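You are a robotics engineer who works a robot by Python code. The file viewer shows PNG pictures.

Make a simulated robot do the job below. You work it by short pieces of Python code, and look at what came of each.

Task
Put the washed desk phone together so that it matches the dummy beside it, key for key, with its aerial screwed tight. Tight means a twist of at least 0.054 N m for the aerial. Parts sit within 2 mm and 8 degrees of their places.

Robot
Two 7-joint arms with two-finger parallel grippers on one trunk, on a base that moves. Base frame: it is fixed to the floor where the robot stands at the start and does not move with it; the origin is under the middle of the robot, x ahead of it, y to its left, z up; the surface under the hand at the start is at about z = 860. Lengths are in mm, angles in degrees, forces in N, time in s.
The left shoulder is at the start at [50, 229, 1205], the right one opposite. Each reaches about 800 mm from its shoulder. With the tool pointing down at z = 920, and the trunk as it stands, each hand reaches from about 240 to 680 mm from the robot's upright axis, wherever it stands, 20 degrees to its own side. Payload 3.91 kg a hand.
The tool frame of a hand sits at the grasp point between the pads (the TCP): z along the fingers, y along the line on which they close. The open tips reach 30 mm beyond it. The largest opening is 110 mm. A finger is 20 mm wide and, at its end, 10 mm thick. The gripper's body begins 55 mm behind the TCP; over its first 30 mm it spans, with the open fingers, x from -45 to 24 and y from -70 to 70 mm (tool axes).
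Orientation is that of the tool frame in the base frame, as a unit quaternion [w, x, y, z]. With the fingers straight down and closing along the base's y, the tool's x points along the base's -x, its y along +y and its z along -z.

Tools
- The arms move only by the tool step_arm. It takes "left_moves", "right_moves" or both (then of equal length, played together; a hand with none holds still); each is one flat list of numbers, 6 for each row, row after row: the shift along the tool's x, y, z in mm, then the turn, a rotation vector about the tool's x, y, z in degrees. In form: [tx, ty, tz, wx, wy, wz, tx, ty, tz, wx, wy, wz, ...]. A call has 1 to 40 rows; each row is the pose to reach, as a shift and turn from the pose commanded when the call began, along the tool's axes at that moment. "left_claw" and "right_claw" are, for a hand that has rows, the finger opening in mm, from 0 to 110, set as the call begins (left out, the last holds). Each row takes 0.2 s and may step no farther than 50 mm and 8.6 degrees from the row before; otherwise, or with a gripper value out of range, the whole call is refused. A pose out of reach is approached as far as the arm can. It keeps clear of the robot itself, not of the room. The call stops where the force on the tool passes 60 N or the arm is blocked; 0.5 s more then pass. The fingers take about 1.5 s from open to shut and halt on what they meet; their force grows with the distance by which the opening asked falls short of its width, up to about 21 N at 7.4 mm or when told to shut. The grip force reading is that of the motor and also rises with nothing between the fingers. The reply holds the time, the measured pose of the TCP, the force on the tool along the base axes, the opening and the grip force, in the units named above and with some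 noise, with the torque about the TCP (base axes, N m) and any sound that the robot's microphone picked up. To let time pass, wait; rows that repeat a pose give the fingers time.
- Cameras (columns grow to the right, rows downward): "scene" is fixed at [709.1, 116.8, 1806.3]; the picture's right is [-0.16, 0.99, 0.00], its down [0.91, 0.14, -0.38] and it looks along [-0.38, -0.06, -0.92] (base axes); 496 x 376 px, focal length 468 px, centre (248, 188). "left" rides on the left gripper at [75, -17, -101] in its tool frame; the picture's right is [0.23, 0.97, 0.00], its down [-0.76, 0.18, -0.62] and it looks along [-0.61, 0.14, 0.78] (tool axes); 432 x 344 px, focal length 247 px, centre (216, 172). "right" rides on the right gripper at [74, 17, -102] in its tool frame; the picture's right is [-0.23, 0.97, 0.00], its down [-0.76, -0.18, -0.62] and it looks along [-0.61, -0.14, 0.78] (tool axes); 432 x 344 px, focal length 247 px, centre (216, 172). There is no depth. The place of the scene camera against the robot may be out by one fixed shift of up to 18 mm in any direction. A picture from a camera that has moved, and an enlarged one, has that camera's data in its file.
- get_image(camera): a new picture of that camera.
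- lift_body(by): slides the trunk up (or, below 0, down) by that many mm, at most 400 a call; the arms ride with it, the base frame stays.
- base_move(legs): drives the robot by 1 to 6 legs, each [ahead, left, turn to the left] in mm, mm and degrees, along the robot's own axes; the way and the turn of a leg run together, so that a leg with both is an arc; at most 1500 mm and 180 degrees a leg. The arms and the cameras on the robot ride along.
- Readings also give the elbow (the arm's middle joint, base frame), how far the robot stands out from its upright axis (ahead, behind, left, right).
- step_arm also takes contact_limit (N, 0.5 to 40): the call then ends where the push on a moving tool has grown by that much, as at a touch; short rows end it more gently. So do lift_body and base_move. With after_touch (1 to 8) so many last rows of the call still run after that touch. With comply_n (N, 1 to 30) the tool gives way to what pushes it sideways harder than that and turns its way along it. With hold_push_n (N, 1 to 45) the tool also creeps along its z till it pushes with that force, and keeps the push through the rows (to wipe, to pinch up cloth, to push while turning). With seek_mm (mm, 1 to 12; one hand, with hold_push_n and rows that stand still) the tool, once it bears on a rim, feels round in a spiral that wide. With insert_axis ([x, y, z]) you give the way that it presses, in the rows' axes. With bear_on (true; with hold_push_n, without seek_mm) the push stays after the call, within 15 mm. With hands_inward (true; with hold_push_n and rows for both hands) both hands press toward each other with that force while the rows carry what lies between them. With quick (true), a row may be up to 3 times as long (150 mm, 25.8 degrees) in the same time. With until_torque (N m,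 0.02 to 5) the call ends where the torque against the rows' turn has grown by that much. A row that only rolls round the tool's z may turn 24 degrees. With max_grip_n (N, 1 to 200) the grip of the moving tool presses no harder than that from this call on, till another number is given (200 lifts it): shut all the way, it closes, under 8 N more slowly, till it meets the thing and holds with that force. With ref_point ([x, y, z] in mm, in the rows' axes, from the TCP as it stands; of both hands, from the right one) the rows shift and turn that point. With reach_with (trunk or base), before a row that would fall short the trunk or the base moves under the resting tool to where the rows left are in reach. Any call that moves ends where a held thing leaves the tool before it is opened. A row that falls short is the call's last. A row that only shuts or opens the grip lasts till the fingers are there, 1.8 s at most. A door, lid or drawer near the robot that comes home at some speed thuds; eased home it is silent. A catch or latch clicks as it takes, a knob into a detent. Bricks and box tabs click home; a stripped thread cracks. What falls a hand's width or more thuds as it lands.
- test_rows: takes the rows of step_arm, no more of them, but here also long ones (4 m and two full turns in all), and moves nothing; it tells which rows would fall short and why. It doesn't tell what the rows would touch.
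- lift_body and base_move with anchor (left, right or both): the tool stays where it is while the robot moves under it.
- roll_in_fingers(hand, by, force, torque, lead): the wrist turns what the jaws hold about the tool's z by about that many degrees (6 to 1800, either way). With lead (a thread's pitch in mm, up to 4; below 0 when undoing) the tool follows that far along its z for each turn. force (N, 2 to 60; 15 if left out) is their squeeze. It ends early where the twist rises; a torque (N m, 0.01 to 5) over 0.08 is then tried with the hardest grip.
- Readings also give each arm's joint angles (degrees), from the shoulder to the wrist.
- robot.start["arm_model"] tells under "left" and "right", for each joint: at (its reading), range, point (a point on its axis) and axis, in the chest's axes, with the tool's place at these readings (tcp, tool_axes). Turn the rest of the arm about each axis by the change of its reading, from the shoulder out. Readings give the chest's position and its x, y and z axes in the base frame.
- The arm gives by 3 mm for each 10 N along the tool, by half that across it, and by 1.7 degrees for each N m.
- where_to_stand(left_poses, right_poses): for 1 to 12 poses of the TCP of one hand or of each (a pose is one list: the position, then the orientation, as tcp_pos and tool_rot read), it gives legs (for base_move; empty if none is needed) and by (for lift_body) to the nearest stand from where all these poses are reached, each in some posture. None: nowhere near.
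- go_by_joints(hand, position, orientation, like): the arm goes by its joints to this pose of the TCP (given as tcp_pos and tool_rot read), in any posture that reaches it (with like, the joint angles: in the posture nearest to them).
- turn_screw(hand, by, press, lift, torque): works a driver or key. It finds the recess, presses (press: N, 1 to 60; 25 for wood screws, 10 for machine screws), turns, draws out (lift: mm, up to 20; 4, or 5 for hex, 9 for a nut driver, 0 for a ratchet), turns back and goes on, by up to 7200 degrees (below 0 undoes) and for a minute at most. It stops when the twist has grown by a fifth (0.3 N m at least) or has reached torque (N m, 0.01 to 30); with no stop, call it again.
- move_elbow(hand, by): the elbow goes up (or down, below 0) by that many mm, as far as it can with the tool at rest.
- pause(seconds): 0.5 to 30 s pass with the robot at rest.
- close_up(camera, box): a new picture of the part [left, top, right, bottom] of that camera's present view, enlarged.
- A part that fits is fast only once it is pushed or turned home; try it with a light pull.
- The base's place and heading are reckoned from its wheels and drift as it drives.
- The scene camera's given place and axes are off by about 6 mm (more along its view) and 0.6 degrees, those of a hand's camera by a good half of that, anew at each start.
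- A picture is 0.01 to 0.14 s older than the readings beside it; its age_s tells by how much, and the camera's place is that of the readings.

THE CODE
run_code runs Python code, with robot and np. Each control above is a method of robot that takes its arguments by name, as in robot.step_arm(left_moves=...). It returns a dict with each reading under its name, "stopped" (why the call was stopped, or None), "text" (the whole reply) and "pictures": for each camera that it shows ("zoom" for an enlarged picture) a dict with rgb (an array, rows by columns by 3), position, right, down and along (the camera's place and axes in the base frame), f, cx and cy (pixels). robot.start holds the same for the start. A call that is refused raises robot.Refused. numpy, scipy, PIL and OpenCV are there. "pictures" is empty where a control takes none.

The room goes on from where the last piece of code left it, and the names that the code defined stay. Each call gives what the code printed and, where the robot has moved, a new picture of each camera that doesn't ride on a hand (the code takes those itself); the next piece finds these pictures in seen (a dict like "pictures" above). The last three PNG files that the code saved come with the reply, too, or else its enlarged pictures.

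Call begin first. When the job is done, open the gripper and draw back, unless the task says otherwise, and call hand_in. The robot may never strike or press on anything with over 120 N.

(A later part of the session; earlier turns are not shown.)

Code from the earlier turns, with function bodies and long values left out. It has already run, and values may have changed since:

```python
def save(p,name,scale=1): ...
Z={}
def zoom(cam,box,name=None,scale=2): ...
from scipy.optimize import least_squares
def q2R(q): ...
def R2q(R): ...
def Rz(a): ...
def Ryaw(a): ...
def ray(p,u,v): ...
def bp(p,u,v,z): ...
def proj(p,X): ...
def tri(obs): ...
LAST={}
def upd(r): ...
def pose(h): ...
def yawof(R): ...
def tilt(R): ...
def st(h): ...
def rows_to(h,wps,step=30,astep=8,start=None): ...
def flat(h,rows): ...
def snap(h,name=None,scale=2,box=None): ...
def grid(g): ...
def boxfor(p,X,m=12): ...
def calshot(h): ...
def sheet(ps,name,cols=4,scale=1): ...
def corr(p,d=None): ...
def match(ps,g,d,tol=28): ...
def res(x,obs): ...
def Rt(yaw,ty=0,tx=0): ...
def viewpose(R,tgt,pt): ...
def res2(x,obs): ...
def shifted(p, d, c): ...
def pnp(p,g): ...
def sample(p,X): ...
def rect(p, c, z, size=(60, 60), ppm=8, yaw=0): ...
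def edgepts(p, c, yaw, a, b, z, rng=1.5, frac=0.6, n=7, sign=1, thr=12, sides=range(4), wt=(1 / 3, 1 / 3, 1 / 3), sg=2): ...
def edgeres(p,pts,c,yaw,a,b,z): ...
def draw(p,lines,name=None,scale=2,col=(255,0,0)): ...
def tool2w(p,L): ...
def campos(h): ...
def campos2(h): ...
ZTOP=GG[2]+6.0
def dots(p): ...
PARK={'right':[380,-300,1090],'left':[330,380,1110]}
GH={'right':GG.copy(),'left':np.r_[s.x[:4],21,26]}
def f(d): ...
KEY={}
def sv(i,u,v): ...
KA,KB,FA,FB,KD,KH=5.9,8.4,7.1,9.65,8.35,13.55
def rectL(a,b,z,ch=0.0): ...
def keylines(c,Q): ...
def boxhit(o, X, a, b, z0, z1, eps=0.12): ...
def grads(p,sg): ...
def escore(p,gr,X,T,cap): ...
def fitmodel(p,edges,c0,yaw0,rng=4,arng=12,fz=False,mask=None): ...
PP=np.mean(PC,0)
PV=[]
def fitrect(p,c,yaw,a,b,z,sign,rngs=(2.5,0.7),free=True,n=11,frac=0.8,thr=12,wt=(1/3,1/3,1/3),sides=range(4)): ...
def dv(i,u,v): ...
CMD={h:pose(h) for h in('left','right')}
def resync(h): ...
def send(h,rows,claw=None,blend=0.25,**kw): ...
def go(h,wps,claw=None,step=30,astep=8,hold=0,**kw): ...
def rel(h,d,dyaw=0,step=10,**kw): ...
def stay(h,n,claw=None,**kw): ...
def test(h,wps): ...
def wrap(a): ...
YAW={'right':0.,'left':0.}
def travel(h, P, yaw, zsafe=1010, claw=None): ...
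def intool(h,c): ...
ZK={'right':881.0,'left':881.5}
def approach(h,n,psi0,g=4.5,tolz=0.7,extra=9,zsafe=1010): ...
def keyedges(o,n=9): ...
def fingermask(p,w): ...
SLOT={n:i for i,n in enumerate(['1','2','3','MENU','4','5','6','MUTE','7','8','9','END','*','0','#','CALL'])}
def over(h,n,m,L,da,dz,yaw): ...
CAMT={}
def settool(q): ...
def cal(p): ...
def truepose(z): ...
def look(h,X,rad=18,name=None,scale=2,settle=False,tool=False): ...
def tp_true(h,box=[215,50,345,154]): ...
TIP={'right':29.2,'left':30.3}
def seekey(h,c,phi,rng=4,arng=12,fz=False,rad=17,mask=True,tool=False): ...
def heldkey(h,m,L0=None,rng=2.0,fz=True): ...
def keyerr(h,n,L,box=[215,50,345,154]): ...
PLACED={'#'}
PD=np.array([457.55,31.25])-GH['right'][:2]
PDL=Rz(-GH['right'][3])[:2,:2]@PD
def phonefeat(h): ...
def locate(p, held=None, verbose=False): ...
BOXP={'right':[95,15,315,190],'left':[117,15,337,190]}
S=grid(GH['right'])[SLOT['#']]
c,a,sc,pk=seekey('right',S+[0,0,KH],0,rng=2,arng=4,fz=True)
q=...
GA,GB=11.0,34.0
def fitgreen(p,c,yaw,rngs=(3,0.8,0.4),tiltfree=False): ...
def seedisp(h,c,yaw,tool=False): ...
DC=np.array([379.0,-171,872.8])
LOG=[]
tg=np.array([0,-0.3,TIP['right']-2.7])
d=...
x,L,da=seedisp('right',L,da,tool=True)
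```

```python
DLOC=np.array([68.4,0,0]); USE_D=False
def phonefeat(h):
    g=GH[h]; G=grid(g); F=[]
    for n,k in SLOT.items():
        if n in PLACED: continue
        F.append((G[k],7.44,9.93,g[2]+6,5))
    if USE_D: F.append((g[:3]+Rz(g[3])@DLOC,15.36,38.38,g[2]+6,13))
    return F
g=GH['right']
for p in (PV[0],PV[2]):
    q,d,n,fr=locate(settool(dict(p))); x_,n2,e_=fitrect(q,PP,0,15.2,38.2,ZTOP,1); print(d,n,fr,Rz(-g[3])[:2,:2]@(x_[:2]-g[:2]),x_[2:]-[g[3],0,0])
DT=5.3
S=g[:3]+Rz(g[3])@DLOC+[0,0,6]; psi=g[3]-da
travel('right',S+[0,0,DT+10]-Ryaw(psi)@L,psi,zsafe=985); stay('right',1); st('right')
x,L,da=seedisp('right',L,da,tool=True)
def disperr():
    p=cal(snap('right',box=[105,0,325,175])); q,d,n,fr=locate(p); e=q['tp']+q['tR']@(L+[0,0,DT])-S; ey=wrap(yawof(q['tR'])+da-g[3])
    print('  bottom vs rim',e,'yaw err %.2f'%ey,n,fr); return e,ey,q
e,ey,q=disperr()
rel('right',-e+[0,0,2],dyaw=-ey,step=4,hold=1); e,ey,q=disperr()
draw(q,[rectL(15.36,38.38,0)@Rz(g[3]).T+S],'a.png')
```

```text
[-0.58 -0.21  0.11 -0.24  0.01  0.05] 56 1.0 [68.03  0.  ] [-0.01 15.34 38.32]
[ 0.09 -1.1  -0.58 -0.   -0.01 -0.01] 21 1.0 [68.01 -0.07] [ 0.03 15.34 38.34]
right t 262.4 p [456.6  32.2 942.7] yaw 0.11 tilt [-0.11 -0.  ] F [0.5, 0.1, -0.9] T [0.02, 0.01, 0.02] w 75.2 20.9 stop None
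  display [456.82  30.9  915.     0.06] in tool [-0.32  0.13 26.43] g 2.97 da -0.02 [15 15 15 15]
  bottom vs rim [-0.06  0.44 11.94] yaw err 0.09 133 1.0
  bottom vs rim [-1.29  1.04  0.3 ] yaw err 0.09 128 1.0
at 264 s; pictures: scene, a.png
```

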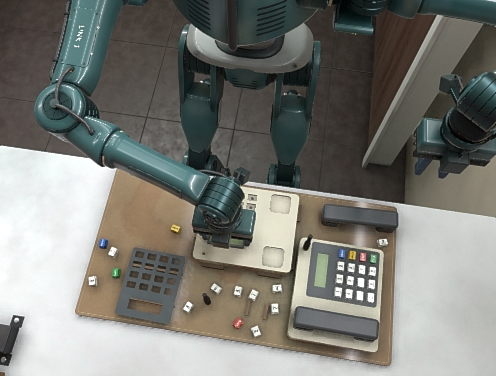

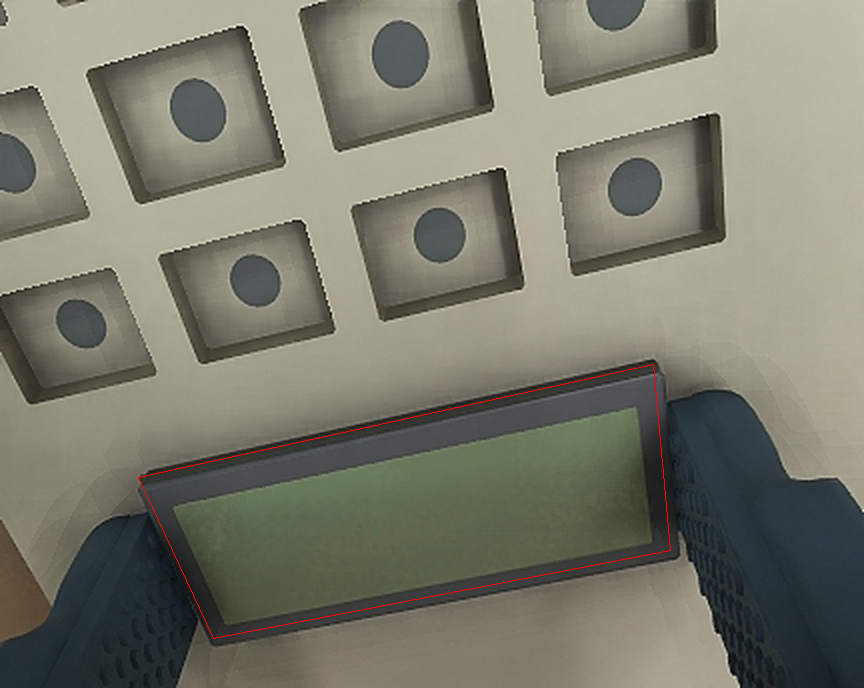

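```python
DLOC=np.array([68.0,0,0]); S=g[:3]+Rz(g[3])@DLOC+[0,0,6]
e,ey,q=disperr()
for i in range(12):
    if abs(e[0])<0.35 and abs(e[1])<0.35 and e[2]<2: break
    rel('right',(-e+[0,0,1.2])*0.7,dyaw=-ey*0.5,hold=1); e,ey,q=disperr()
r=stay('right',10,hold_push_n=5,seek_mm=2); print([l for l in r['text'].split('\n') if 'went' in l or 'stopped' in l or 'mean' in l or 'sound' in l]); e,ey,q=disperr()
x,L2,da2=seedisp('right',L,da,tool=True)
draw(q,[rectL(15.36,38.38,0)@Rz(g[3]).T+S],'a.png')
```

```text
bottom vs rim [-0.89  1.04  0.31] yaw err 0.08 128 1.0
  bottom vs rim [0.08 0.04 1.5 ] yaw err 0.09 128 1.0
['left_mean force: [-0.09, 0.0, -0.04]', 'right_mean force: [-0.91, 0.01, 4.5]', 'the right tool went since the first touch: [0.8, 0.4, 0.1]', 'stopped in row 10 (right hand): it sank and bears again, or is held from two sides; the commanded pose is now the measured one']
  bottom vs rim [ 0.28 -0.33 -2.2 ] yaw err 0.20 127 1.0
  display [457.83  30.77 901.31   0.12] in tool [-0.34  0.13 26.51] g 2.89 da -0.04 [15 15 15 15]
at 272 s; pictures: scene, a.png
```

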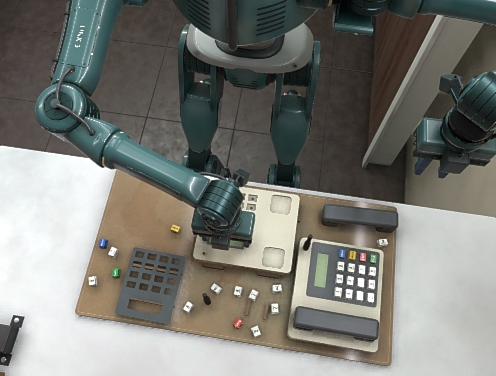

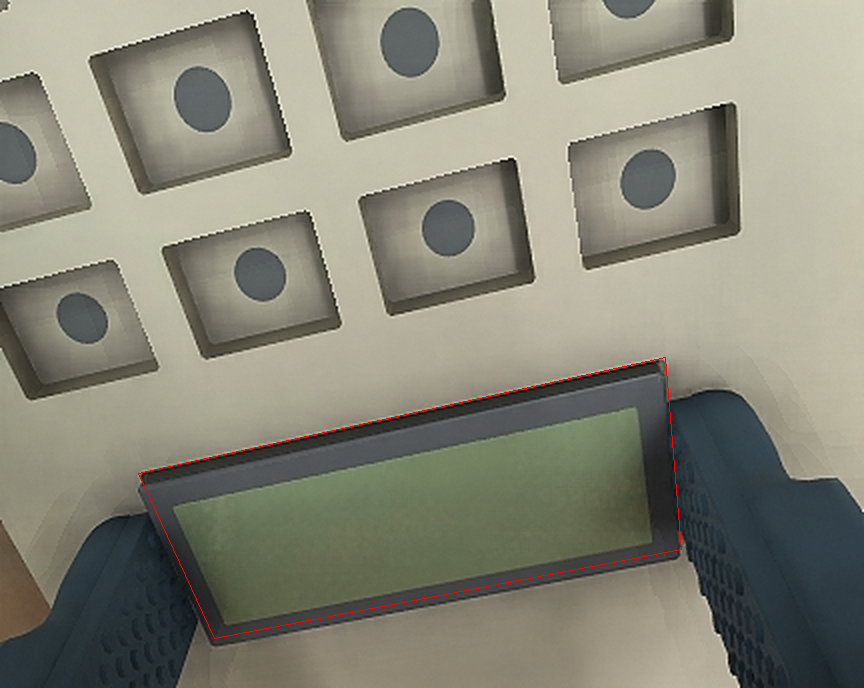

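```python
r=stay('right',3,claw=82); print([l for l in r['text'].split('\n') if 'sound' in l or 'heard' in l]); rel('right',[0,0,20],hold=1); st('right')
LOG=[]
p=cal(snap('right',box=[95,0,335,191])); q,d,n,fr=locate(p); x,sides=fitgreen(q,S+[0,0,-0.5],g[3]); print('display top vs rim',x[:3]-S,x[3]-g[3],sides,n)
p=look('right',S,rad=36); sheet([LOG[-1],p],'a.png',2,2)
```

```text
[]
right t 273.5 p [458.2  30.3 948.5] yaw 0.23 tilt [-0.46  0.11] F [-0.5, -0.3, 0.4] T [-0.01, -0.02, 0.02] w 82.1 0.0 stop None
display top vs rim [-0.23 -0.28 -0.5 ] 0.0428777104325499 [15 15 15 15] 137
at 274 s; pictures: scene, a.png
```

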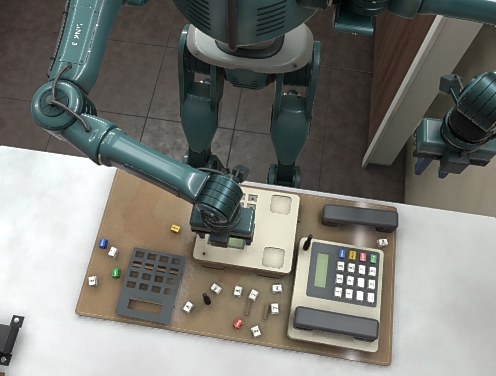

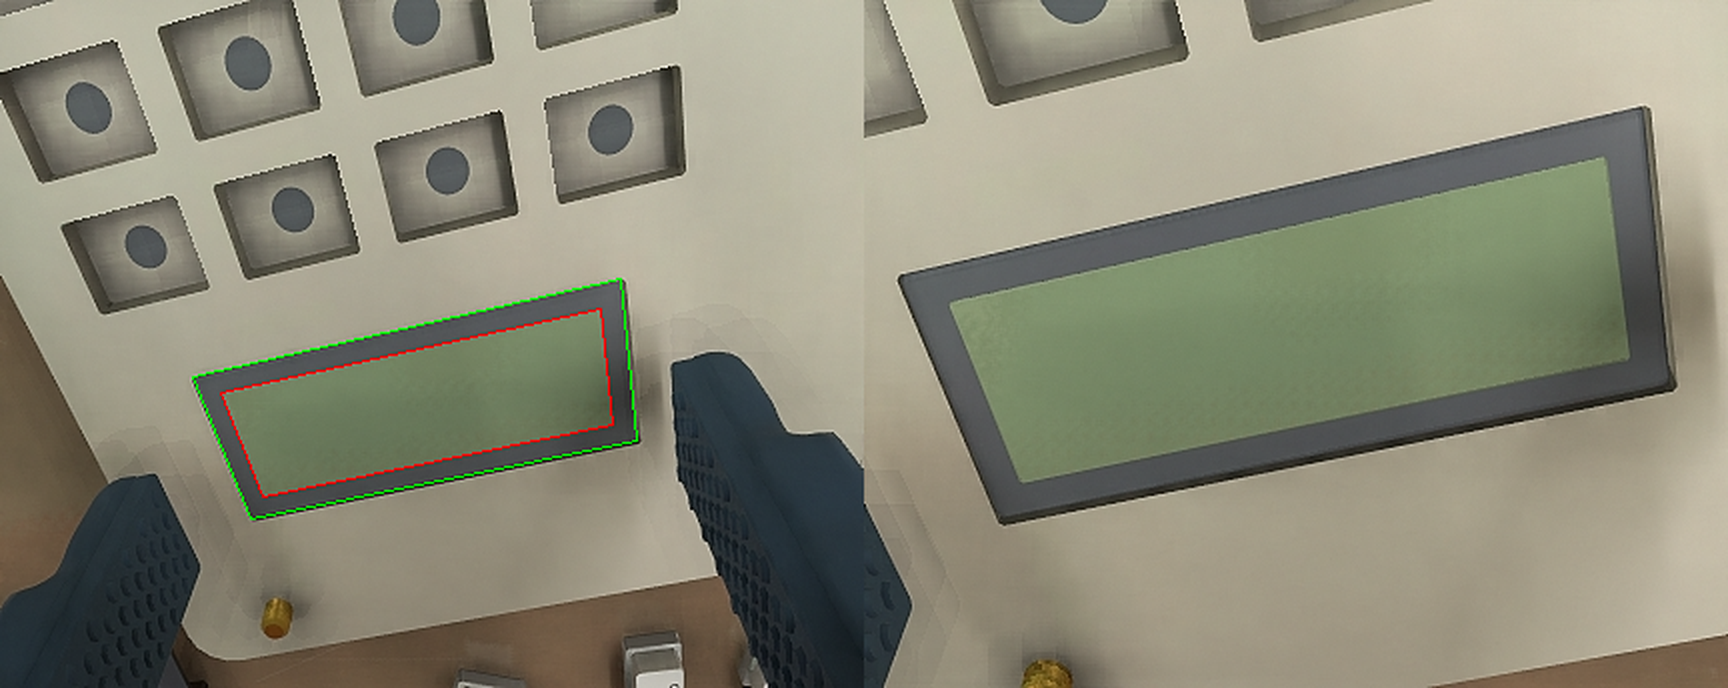

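```python
USE_D=True; Y0={'right':0.1,'left':0.0}
def say(r):
    t=[l for l in r['text'].split('\n') if any(k in l for k in('went','stopped','sound','heard','micro','click','thud'))]
    if t: print('  ',t)
def approach(h,n,psi0,g=5.0,tolz=0.7,extra=9,zsafe=1000):
    x,y,phi=KEY[n]; m=round(wrap(psi0-phi)/90); psi=psi0+wrap(phi+90*m-psi0); w=(2*KB if m%2==0 else 2*KA)+extra
    c=np.array([x,y,ZK[h]])
    travel(h,[x,y,c[2]+TIP[h]+22],psi,zsafe,claw=w); stay(h,1)
    c,phi,sc,p=seekey(h,c,phi,rng=5,arng=16,fz=False); c,phi,sc,p=seekey(h,c,phi,rng=1,arng=2,fz=True); LOG.pop(-2)
    print(n,'seen',c,'phi %.1f sc %.2f'%(phi,sc))
    if sc<0.25 or abs(c[2]-ZK[h])>4: raise RuntimeError('poor fit')
    KEY[n]=np.r_[c[:2],phi]; dpsi=wrap(phi+90*m-yawof(p['tR'])); YAW[h]=psi+dpsi
    tg=np.array([0,Y0[h],TIP[h]-g]); c0=c.copy(); c0[2]=(c[2]+ZK[h])/2
    d=c0-(p['tp']+Rz(dpsi)@p['tR']@tg); P,R=CMD[h]
    r=go(h,[(P+d+[0,0,9],Rz(dpsi)@R,10),(P+d+[0,0,0.4],Rz(dpsi)@R,3)],hold=1,contact_limit=5)
    if r['stopped']: raise RuntimeError('touched')
    for i in range(14):
        c,a,sc,p=seekey(h,c0,phi,rng=2.5,arng=2,fz=True); L=p['tR'].T@(c-p['tp']); e=L-tg; da=wrap(a+90*m-yawof(p['tR']))
        print('  in tool',L,'g %.2f da %.1f sc %.2f'%(TIP[h]-L[2],da,sc),LAST[h+'_contact_force'])
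        if abs(e[0])<1.1 and abs(e[1])<1.1 and abs(e[2])<tolz and abs(da)<2: return m,L
        LOG.pop(); rel(h,p['tR']@e*0.7,da*0.7 if abs(da)>0.7 else 0,hold=1)
    raise RuntimeError('not converged')
def heldfit(h,m,L0):
    # height kept from before the grip; place and turn from the picture
    p=look(h,L0+[0,0,5],rad=17,tool=True); mk=fingermask(p,LAST[h+'_gripper_width']); c0=p['tp']+p['tR']@np.array([L0[0],Y0[h],L0[2]])
    c,a,sc=fitmodel(p,keyedges,c0,yawof(p['tR'])-90*m,rng=0.7,arng=2,fz=False,mask=mk)
    LOG.append(draw(p,keylines(c,Rz(a)),scale=1)); L=p['tR'].T@(c-p['tp']); da=wrap(a+90*m-yawof(p['tR']))
    print('  held',L,'g %.2f da %.2f sc %.2f w %.1f'%(TIP[h]-L[2],da,sc,LAST[h+'_gripper_width'])); return L,da,sc
def grab(h,m,L):
    stay(h,1,claw=0); stay(h,2); w=LAST[h+'_gripper_width']; wn=2*KB if m%2==0 else 2*KA
    if not wn-2.5<w<wn+0.3: raise RuntimeError('width %s'%w)
    r=rel(h,[0,0,22],hold=1); say(r)
    L,da,sc=heldfit(h,m,L)
    if sc<0.25 or abs(da)>2.5: raise RuntimeError('held fit')
    return L,da
def keyerr(h,n,m,L,da):
    p=cal(snap(h,box=BOXP[h])); q,d,k,fr=locate(p,held=L); g=GH[h]; S=grid(g)[SLOT[n]]+[0,0,6]
    e=q['tp']+q['tR']@(L+[0,0,KH])-S; ey=wrap(yawof(q['tR'])+da-90*m-g[3])
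    print('  bottom vs rim',e,'yaw err %.2f'%ey,k,'%.2f'%fr); return e,ey,q,k
def aim(h,n,m,L,da,yaw,zsafe=985):
    g=GH[h]; S=grid(g)[SLOT[n]]+[0,0,6]; psi=yaw+wrap(g[3]+90*m-da-yaw); assert abs(psi-yaw)<10
    travel(h,S+[0,0,KH+11]-Ryaw(psi)@L,psi,zsafe); stay(h,1)
    e,ey,q,k=keyerr(h,n,m,L,da)
    if k<15 or np.abs(e-[0,0,11]).max()>4: raise RuntimeError('locate')
    rel(h,-e+[0,0,2.5],dyaw=-ey,step=4,hold=1)
    for i in range(8):
        e,ey,q,k=keyerr(h,n,m,L,da)
        if abs(e[0])<0.45 and abs(e[1])<0.45 and abs(ey)<0.7: break
        rel(h,(-e+[0,0,2.0])*0.7,dyaw=-ey*0.7,hold=1)
    return e
def sink(h,n,m,L,da,F=5):
    r=stay(h,10,hold_push_n=F,seek_mm=2.5); say(r); e,ey,q,k=keyerr(h,n,m,L,da); LOG.append(look(h,L+[0,0,5],rad=17,tool=True)['rgb']); return e
def verify(h,n):
    g=GH[h]; S=grid(g)[SLOT[n]]+[0,0,KH]
    p=cal(snap(h,box=BOXP[h])); q,d,k,fr=locate(p); c0=p['tp']+p['tR']@[0,0,35]
    pk=settool(shifted(look(h,S-[0,0,4],rad=17),d,c0))
    def ed(o):
        P,N=keyedges(o); k_=P[:,2]>-KD-0.1; return P[k_],N[k_]
    c,a,sc=fitmodel(pk,ed,S,g[3],rng=1.5,arng=4,fz=False,mask=fingermask(pk,LAST[h+'_gripper_width']))
    LOG.append(draw(pk,keylines(S,Rz(g[3]))[:2],scale=1)); print('  placed',n,c-S,'yaw %.1f sc %.2f'%(a-g[3],sc),k); return c-S
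def release(h,n,m,extra=5):
    wn=2*KB if m%2==0 else 2*KA
    r=stay(h,3,claw=wn+extra); say(r); r=rel(h,[0,0,20],step=5,hold=1); say(r); PLACED.add(n); return verify(h,n)
def dokey(h,n,psi0,yaw,g=5.0):
    m,L=approach(h,n,psi0,g); assert abs(wrap(90*m-yaw))<1
    L,da=grab(h,m,L); HELD[h]=(n,m,L,da); aim(h,n,m,L,da,yaw); e=sink(h,n,m,L,da)
    if e[2]>-4.5: raise RuntimeError('not seated')
    release(h,n,m)
HELD={}; LOG=[]; ZK['right']=881.6
try: dokey('right','*',-107,0)
finally: sheet(LOG,'a.png',3,1.3)
```

```text
* seen [ 514.36 -199.87  879.21] phi -102.4 sc 0.53
  in tool [-0.32 -0.02 25.76] g 3.64 da -0.1 sc 0.55 [0.1, 0.1, -0.4]
  in tool [-0.49 -0.17 25.04] g 4.36 da 0.2 sc 0.55 [0.4, -0.4, 1.4]
  held [-1.6  -0.42 25.04] g 4.36 da 0.04 sc 0.40 w 15.7
  bottom vs rim [ 0.85  0.53 12.17] yaw err 0.18 71 0.99
  bottom vs rim [ 0.06 -1.68  2.27] yaw err -0.35 53 0.98
  bottom vs rim [-0.04 -0.33  1.7 ] yaw err 0.11 52 0.98
   ['the right tool went since the first touch: [-1.2, -0.2, -4.8]', 'stopped in row 10 (right hand): it sank and bears again, or is held from two sides; the commanded pose is now the measured one']
  bottom vs rim [ 1.17 -0.61 -8.04] yaw err 0.17 41 1.00
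  placed * [-0.11 -0.13  0.  ] yaw -0.2 sc 0.51 60
at 298 s; pictures: scene, a.png
```

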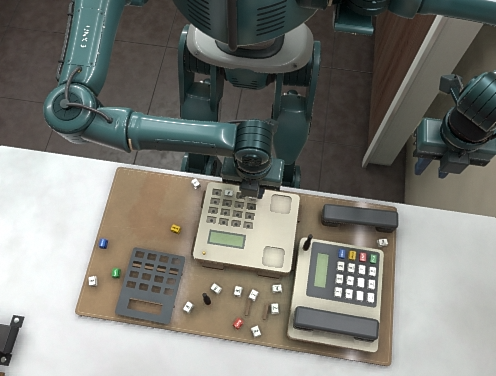

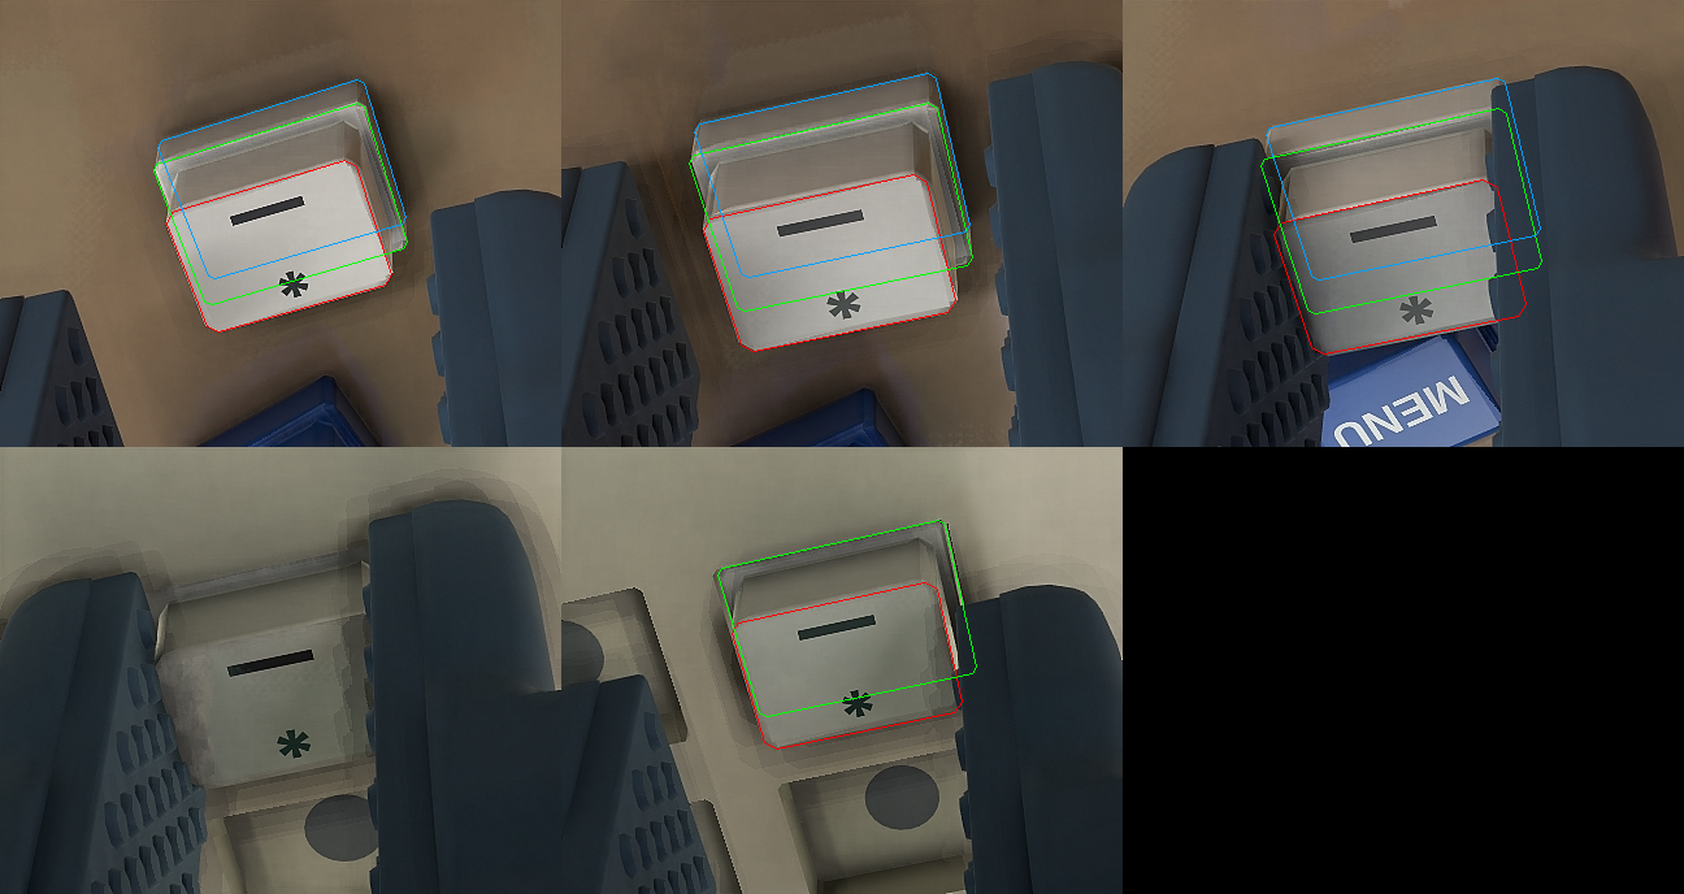

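```python
def grab(h,m,L):
    p0=pose(h)[0]; a0=look(h,L+[0,0,5],rad=30,tool=True)
    stay(h,1,claw=0); p1=pose(h)[0]; stay(h,2); w=LAST[h+'_gripper_width']; wn=2*KB if m%2==0 else 2*KA
    a1=look(h,L+[0,0,5],rad=30,tool=True); GR[:]=[a0,a1]
    print('  hand moved in grip',p1-p0,pose(h)[0]-p0,LAST[h+'_contact_force'])
    if not wn-2.5<w<wn+0.3: raise RuntimeError('width %s'%w)
    r=rel(h,[0,0,22],hold=1); say(r)
    L2,da,sc=heldfit(h,m,L)
    if sc<0.25 or abs(da)>2.5: raise RuntimeError('held fit')
    return L2,da
GR=[]; LOG=[]
try: dokey('right','MENU',-92,0)
finally: sheet(LOG,'a.png',3,1.3); sheet(GR,'b.png',2,2)
```

```text
MENU seen [ 498.67 -225.94  880.78] phi -87.4 sc 0.49
  in tool [-1.08  0.38 26.81] g 2.59 da 0.0 sc 0.54 [0.3, -0.2, 0.6]
  in tool [-0.76  0.44 24.7 ] g 4.70 da 0.0 sc 0.54 [0.5, -0.4, -0.5]
  hand moved in grip [ 0.   0.1 -0.1] [ 0.   0.1 -0.1] [-0.2, 0.7, -0.1]
  held [-0.98 -0.04 24.7 ] g 4.70 da 0.65 sc 0.54 w 15.8
  bottom vs rim [ 0.52 -0.56  9.91] yaw err -0.04 174 1.00
  bottom vs rim [0.47 0.41 3.09] yaw err -0.06 167 1.00
  bottom vs rim [-0.66  0.52  2.08] yaw err -0.04 166 1.00
  bottom vs rim [-0.4  -0.49  1.89] yaw err -0.01 165 1.00
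  bottom vs rim [ 0.59 -0.39  2.85] yaw err -0.06 164 0.99
  bottom vs rim [ 1.63 -0.27  2.03] yaw err -0.04 161 1.00
  bottom vs rim [0.18 0.12 1.96] yaw err -0.01 165 1.00
   ['the right tool went since the first touch: [1.5, 0.6, 0.1]', 'stopped in row 10 (right hand): it sank and bears again, or is held from two sides; the commanded pose is now the measured one']
  bottom vs rim [ 1.42  0.32 -7.21] yaw err 1.10 149 0.99
  placed MENU [0.65 0.34 0.  ] yaw -0.2 sc 0.61 163
at 324 s; pictures: scene, a.png, b.png
```

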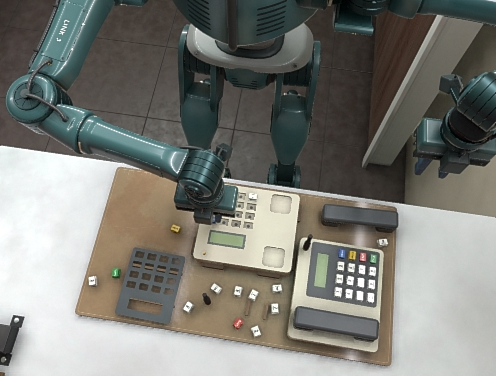

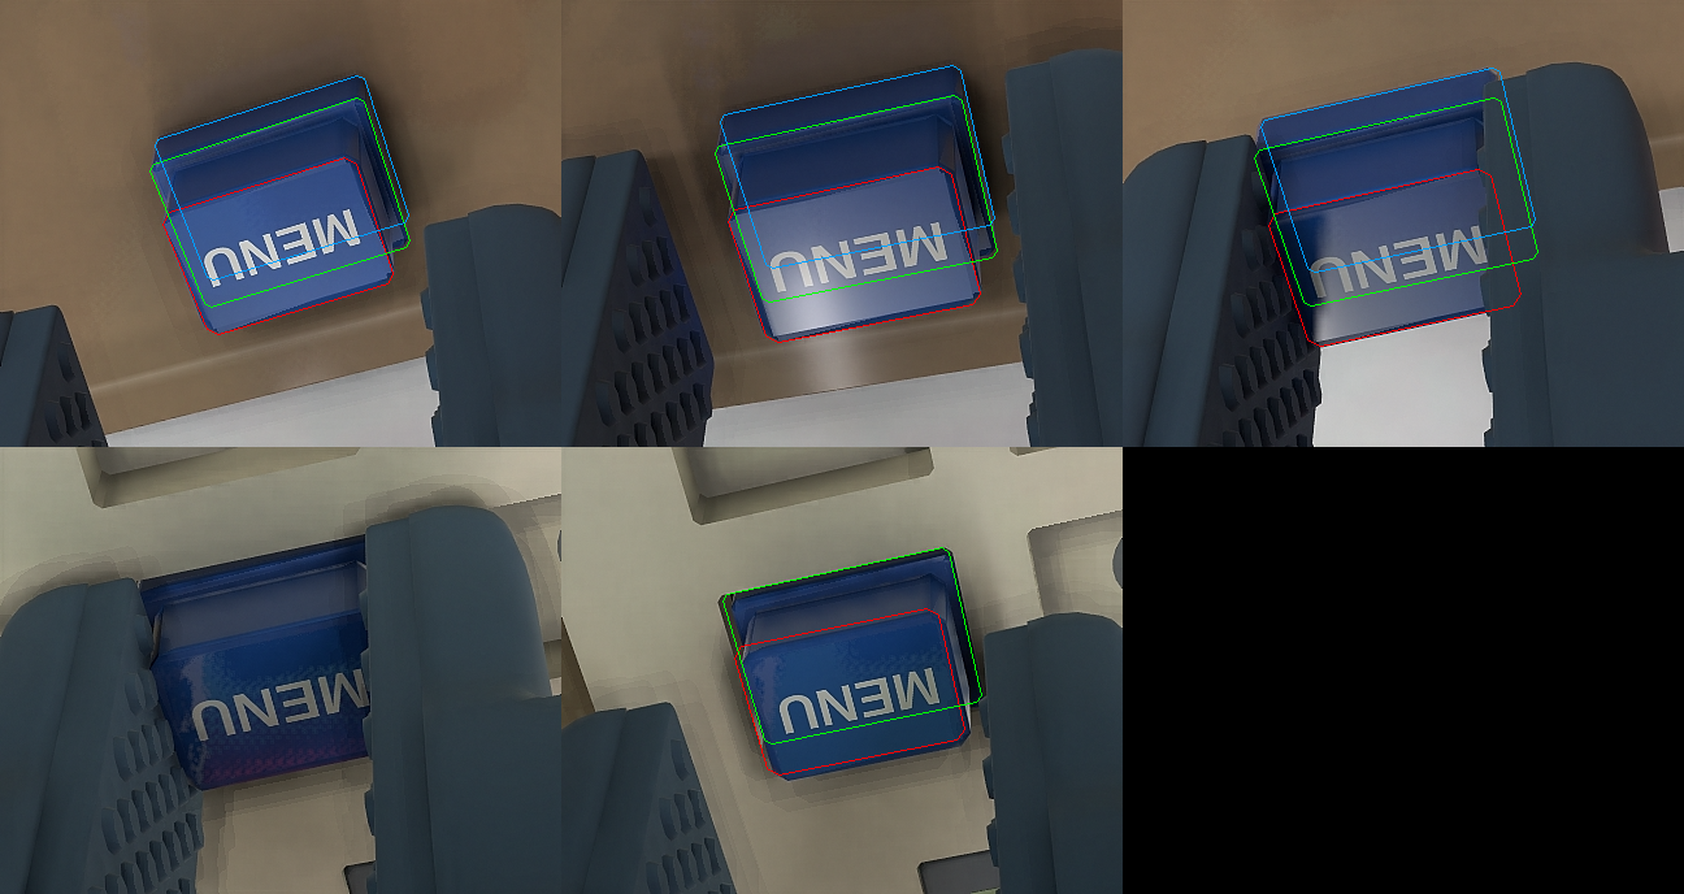

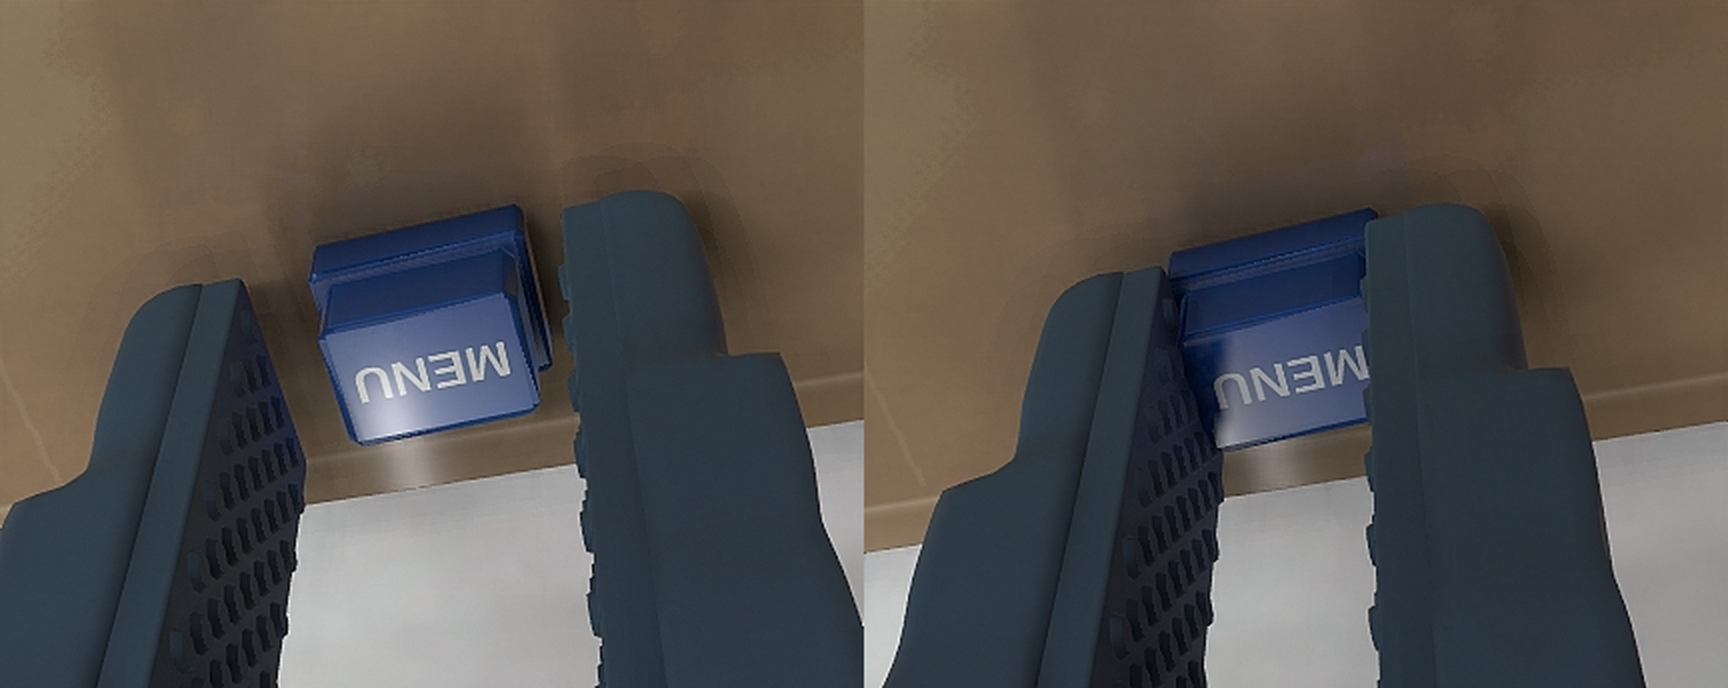

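```python
KA,KB,FA,FB=[v*0.992 for v in (5.9,8.4,7.1,9.65)]; ZK['right']=882.0; ZK['left']=882.0
LOG=[]
try: dokey('right','3',15,-90)
finally: sheet(LOG,'a.png',3,1.3)
```

```text
3 seen [ 580.9  -225.02  881.3 ] phi 110.3 sc 0.55
  in tool [-0.9   1.81 26.63] g 2.77 da 0.3 sc 0.61 [0.4, -0.5, -0.7]
  in tool [-0.64 -0.5  24.87] g 4.53 da 0.2 sc 0.61 [0.3, 0.2, 0.4]
  hand moved in grip [ 0.  -0.1  0. ] [0. 0. 0.] [-0.2, -0.1, -0.4]
  held [-0.92  0.37 24.87] g 4.53 da -1.37 sc 0.62 w 10.9
  bottom vs rim [-0.44  0.38  8.87] yaw err 0.11 214 1.00
  bottom vs rim [-0.49  0.2   3.2 ] yaw err 0.15 208 1.00
  bottom vs rim [-0.48  0.16  2.02] yaw err 0.15 202 1.00
  bottom vs rim [-0.45 -0.3   2.02] yaw err -0.37 205 1.00
  bottom vs rim [ 0.74 -1.03  1.94] yaw err 0.08 204 1.00
  bottom vs rim [ 0.52 -0.06  1.98] yaw err 0.11 205 1.00
  bottom vs rim [-0.39 -0.12  2.13] yaw err 0.12 205 1.00
   ['the right tool went since the first touch: [1.4, -1.2, -0.1]']
  bottom vs rim [ 0.2  -0.64 -6.08] yaw err 0.05 200 1.00
  placed 3 [-0.16 -0.45  0.  ] yaw 1.4 sc 0.52 197
at 359 s; pictures: scene, a.png
```

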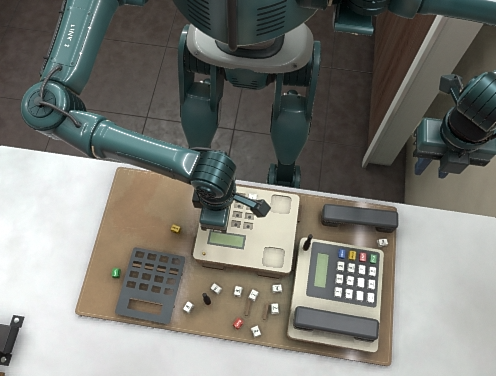

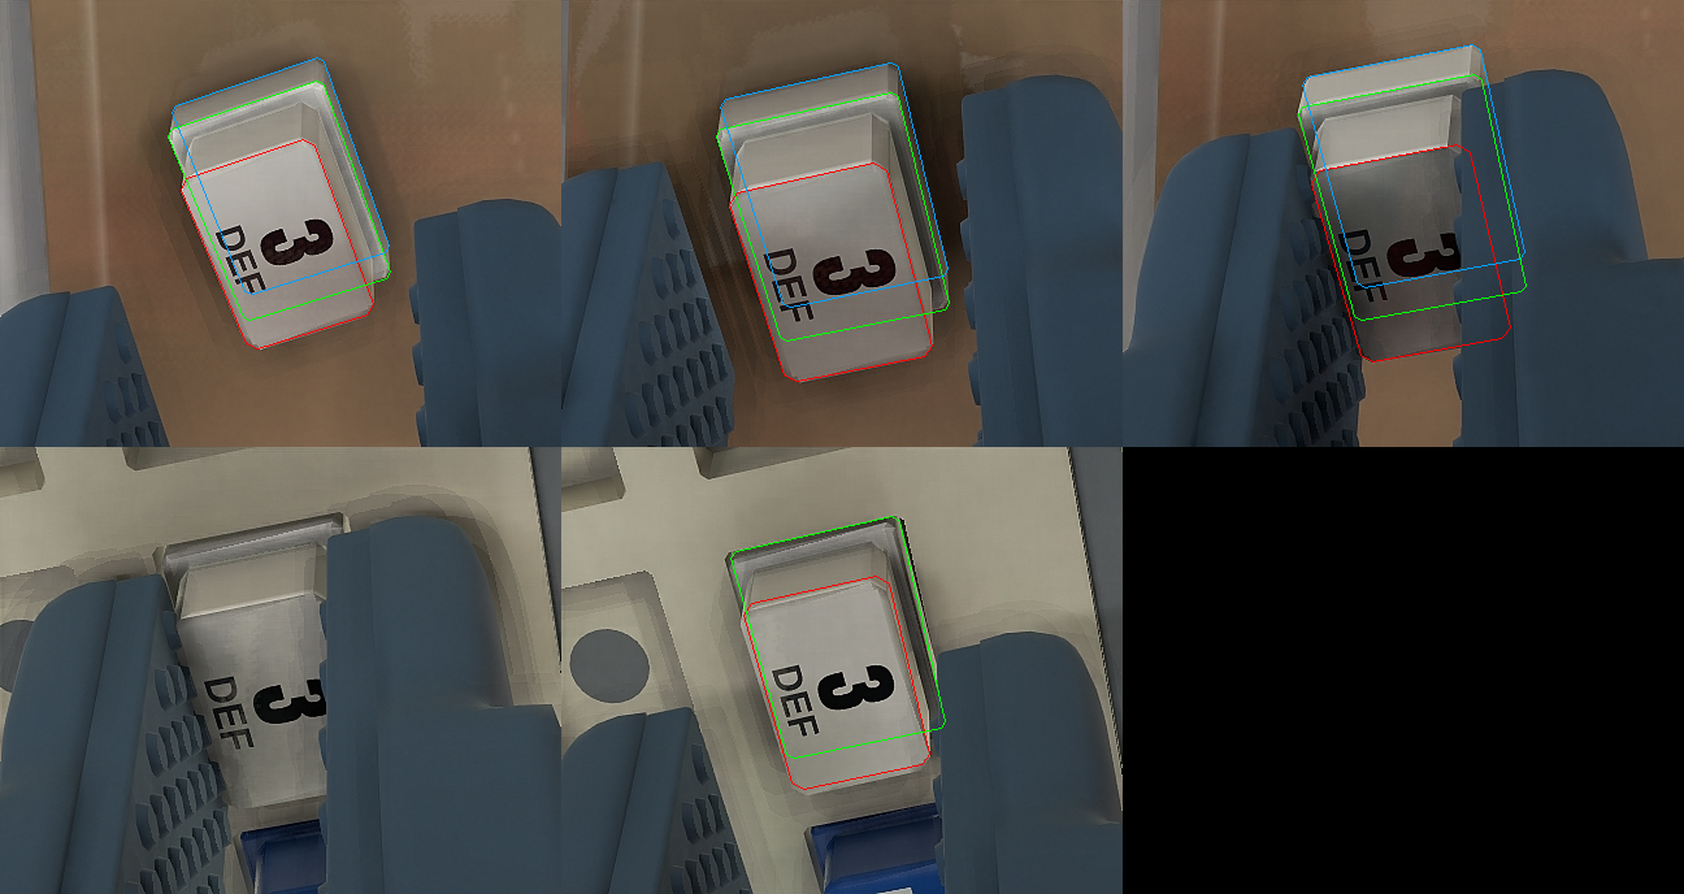

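```python
def sink(h,n,m,L,da,F=4,need=-3.0):
    r=stay(h,9,hold_push_n=3); say(r); e,ey,q,k=keyerr(h,n,m,L,da)
    if e[2]>need:
        r=stay(h,10,hold_push_n=F,seek_mm=2.5); say(r); e,ey,q,k=keyerr(h,n,m,L,da)
    print('  force',LAST[h+'_contact_force']); LOG.append(look(h,L+[0,0,5],rad=17,tool=True)['rgb']); return e
_grab=grab
def grab(h,m,L):
    L2,da=_grab(h,m,L); return L2,0.15*da
travel('right',PARK['right'],0,zsafe=1000,claw=30); st('right')
ps=corr(Z['hs']); print('dummy edge',bp(ps,650/2,592/2,898.5),bp(ps,728/2,640/2,898.5),'handset cup foot',bp(ps,790/2,431/2,868.5),'handset top',bp(ps,850/2,380/2,905))
for P,y in [([406,354,907],-172),([406,354,907],8),([575,148,907],-81),([575,148,907],99),([556,102,907],-21),([624,117,907],30),([615,80,907],-27),([555,25,907],-25),([599,-22,907],-24),([553,70,907],-90),([535,147,907],10)]:
    print(P,y,test('left',[([P[0],P[1],1000],Ryaw(y/2)),([P[0],P[1],1000],Ryaw(y)),(P,Ryaw(y))]))
```

```text
right t 362.4 p [ 374.8 -304.5 1086.5] yaw -0.80 tilt [ 0.11 -0.  ] F [-0.5, 0.2, 0.0] T [-0.03, 0.02, -0.01] w 29.7 0.0 stop None
dummy edge [429.99 334.77 898.5 ] [437.66 351.09 898.5 ] handset cup foot [380.24 370.01 868.5 ] handset top [380.04 372.12 905.  ]
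[406, 354, 907] -172 every row is in reach
[406, 354, 907] 8 every row is in reach
[575, 148, 907] -81 every row is in reach
[575, 148, 907] 99 every row is in reach
[556, 102, 907] -21 every row is in reach
[624, 117, 907] 30 every row is in reach
[615, 80, 907] -27 every row is in reach
[555, 25, 907] -25 every row is in reach
[599, -22, 907] -24 every row is in reach
[553, 70, 907] -90 every row is in reach
[535, 147, 907] 10 every row is in reach
at 362 s; pictures: scene
```

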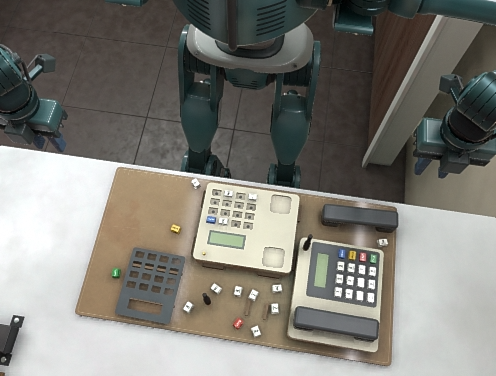

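```python
def dokey(h,n,psi0,yaw,g=5.0,zs1=1000,zs2=1000):
    m,L=approach(h,n,psi0,g,zsafe=zs1); assert abs(wrap(90*m-yaw))<1
    L,da=grab(h,m,L); HELD[h]=(n,m,L,da); aim(h,n,m,L,da,yaw,zsafe=zs2); e=sink(h,n,m,L,da)
    if e[2]>-4.5: raise RuntimeError('not seated')
    release(h,n,m)
resync('left'); LOG=[]
try: dokey('left','9',-172,0,zs1=1040,zs2=1045)
finally: sheet(LOG,'a.png',3,1.3)
```

```text
9 seen [405.44 354.58 881.4 ] phi -165.3 sc 0.64
  in tool [ 1.08  0.27 25.53] g 4.77 da 0.2 sc 0.66 [-0.3, 0.3, -0.1]
  hand moved in grip [0.1 0.1 0.1] [0.  0.  0.1] [0.1, 0.7, -0.1]
  held [ 0.92  0.32 25.54] g 4.76 da -0.24 sc 0.82 w 15.9
  bottom vs rim [ 0.53 -1.22 11.52] yaw err -0.18 113 0.97
  bottom vs rim [-0.03  0.51  2.32] yaw err -0.17 106 1.00
  bottom vs rim [-1.03  0.46  2.15] yaw err 0.36 100 0.99
  bottom vs rim [-1.12  0.41  2.33] yaw err -0.08 101 1.00
  bottom vs rim [-0.17  0.65  2.08] yaw err -0.17 103 1.00
  bottom vs rim [ 0.23 -0.42  1.15] yaw err 0.31 100 0.99
  bottom vs rim [ 0.09 -0.49 -5.67] yaw err 0.33 96 0.99
  force [0.5, 1.3, 5.0]
  placed 9 [ 0.22 -0.35  0.  ] yaw 0.1 sc 0.45 99
at 388 s; pictures: scene, a.png
```

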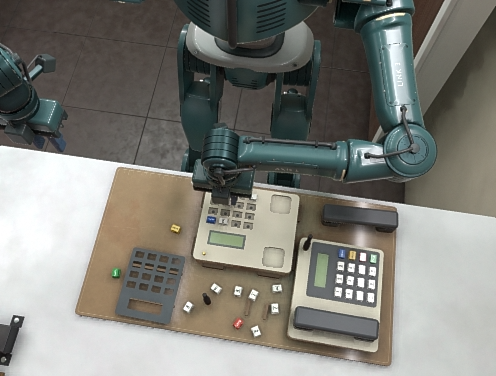

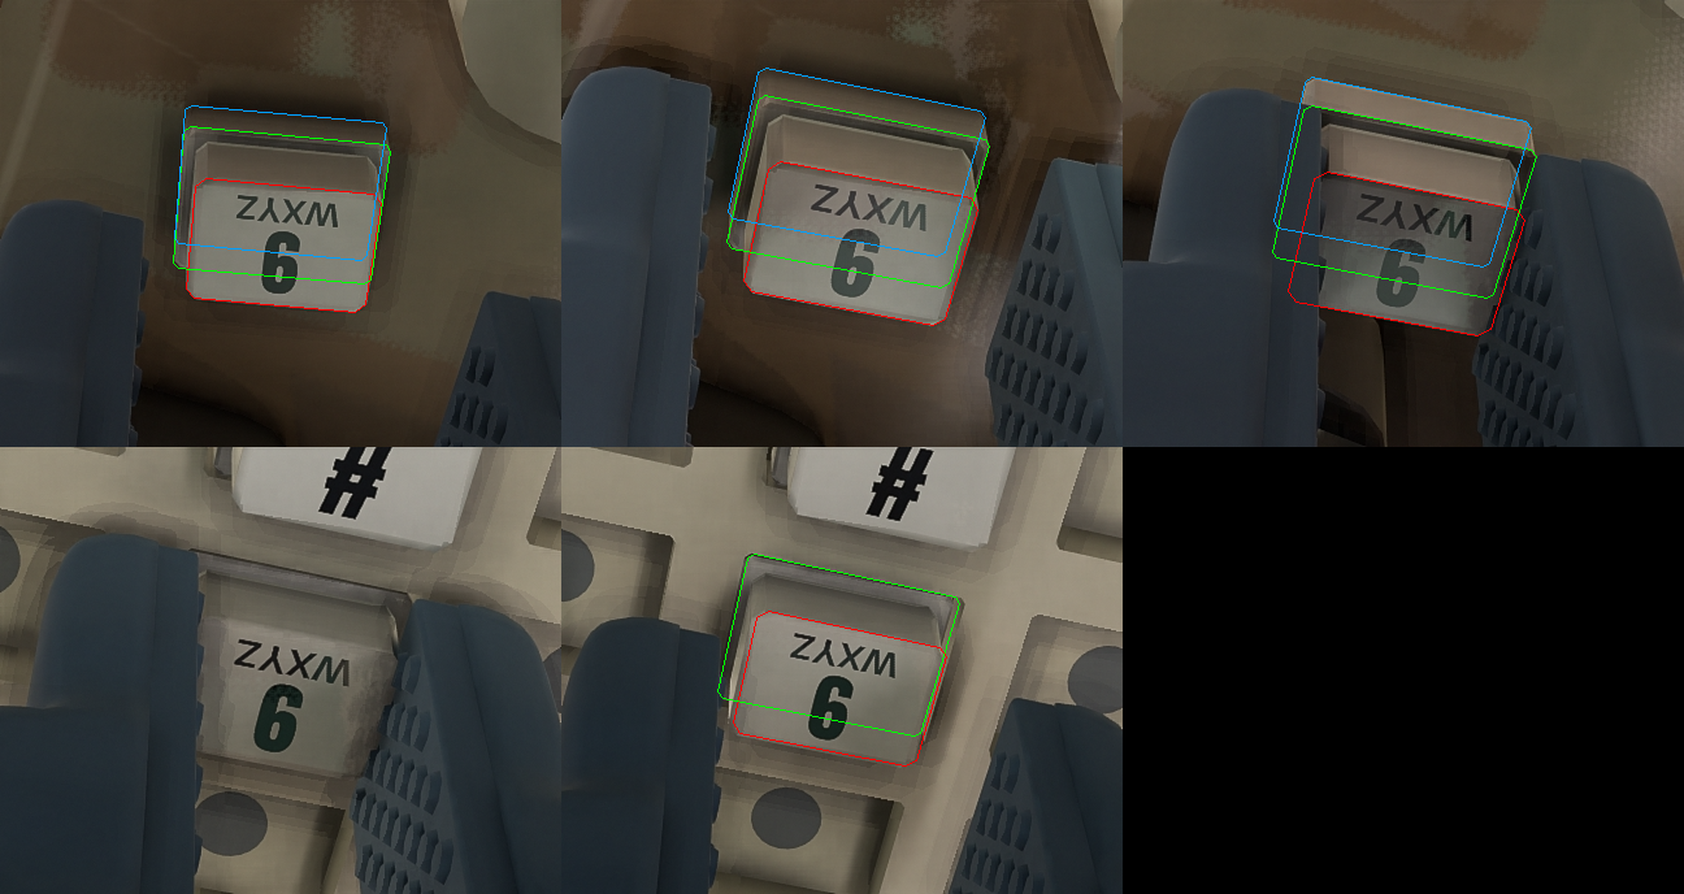

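```python
Y0['left']=0.3; LOG=[]
try: dokey('left','7',-81,-180,zs1=1010,zs2=1010)
finally: sheet(LOG,'a.png',3,1.3)
```

```text
7 seen [574.98 147.99 881.93] phi 101.3 sc 0.57
  in tool [-1.2   0.1  25.41] g 4.89 da -0.6 sc 0.53 [-0.3, 0.3, -0.1]
  in tool [-1.34  1.06 25.59] g 4.71 da -0.4 sc 0.55 [0.2, 0.0, -0.4]
  in tool [-0.01  0.19 25.25] g 5.05 da -0.4 sc 0.56 [0.1, -0.2, 0.0]
  hand moved in grip [0.  0.  0.1] [0. 0. 0.] [-0.7, 0.1, 0.3]
  held [-0.08  0.39 25.25] g 5.05 da -0.31 sc 0.48 w 15.6
  bottom vs rim [-2.05  2.12 11.65] yaw err 0.03 166 0.99
  bottom vs rim [ 0.63 -1.25  2.28] yaw err 0.04 158 0.99
  bottom vs rim [ 0.57 -1.29  1.52] yaw err 0.06 156 0.99
  bottom vs rim [ 0.36 -0.37  2.4 ] yaw err -0.00 156 0.99
  bottom vs rim [ 0.14 -0.06 -6.05] yaw err 0.06 148 0.99
  force [-0.9, -0.1, 0.5]
  placed 7 [0.14 0.16 0.  ] yaw -0.3 sc 0.48 168
at 410 s; pictures: scene, a.png
```

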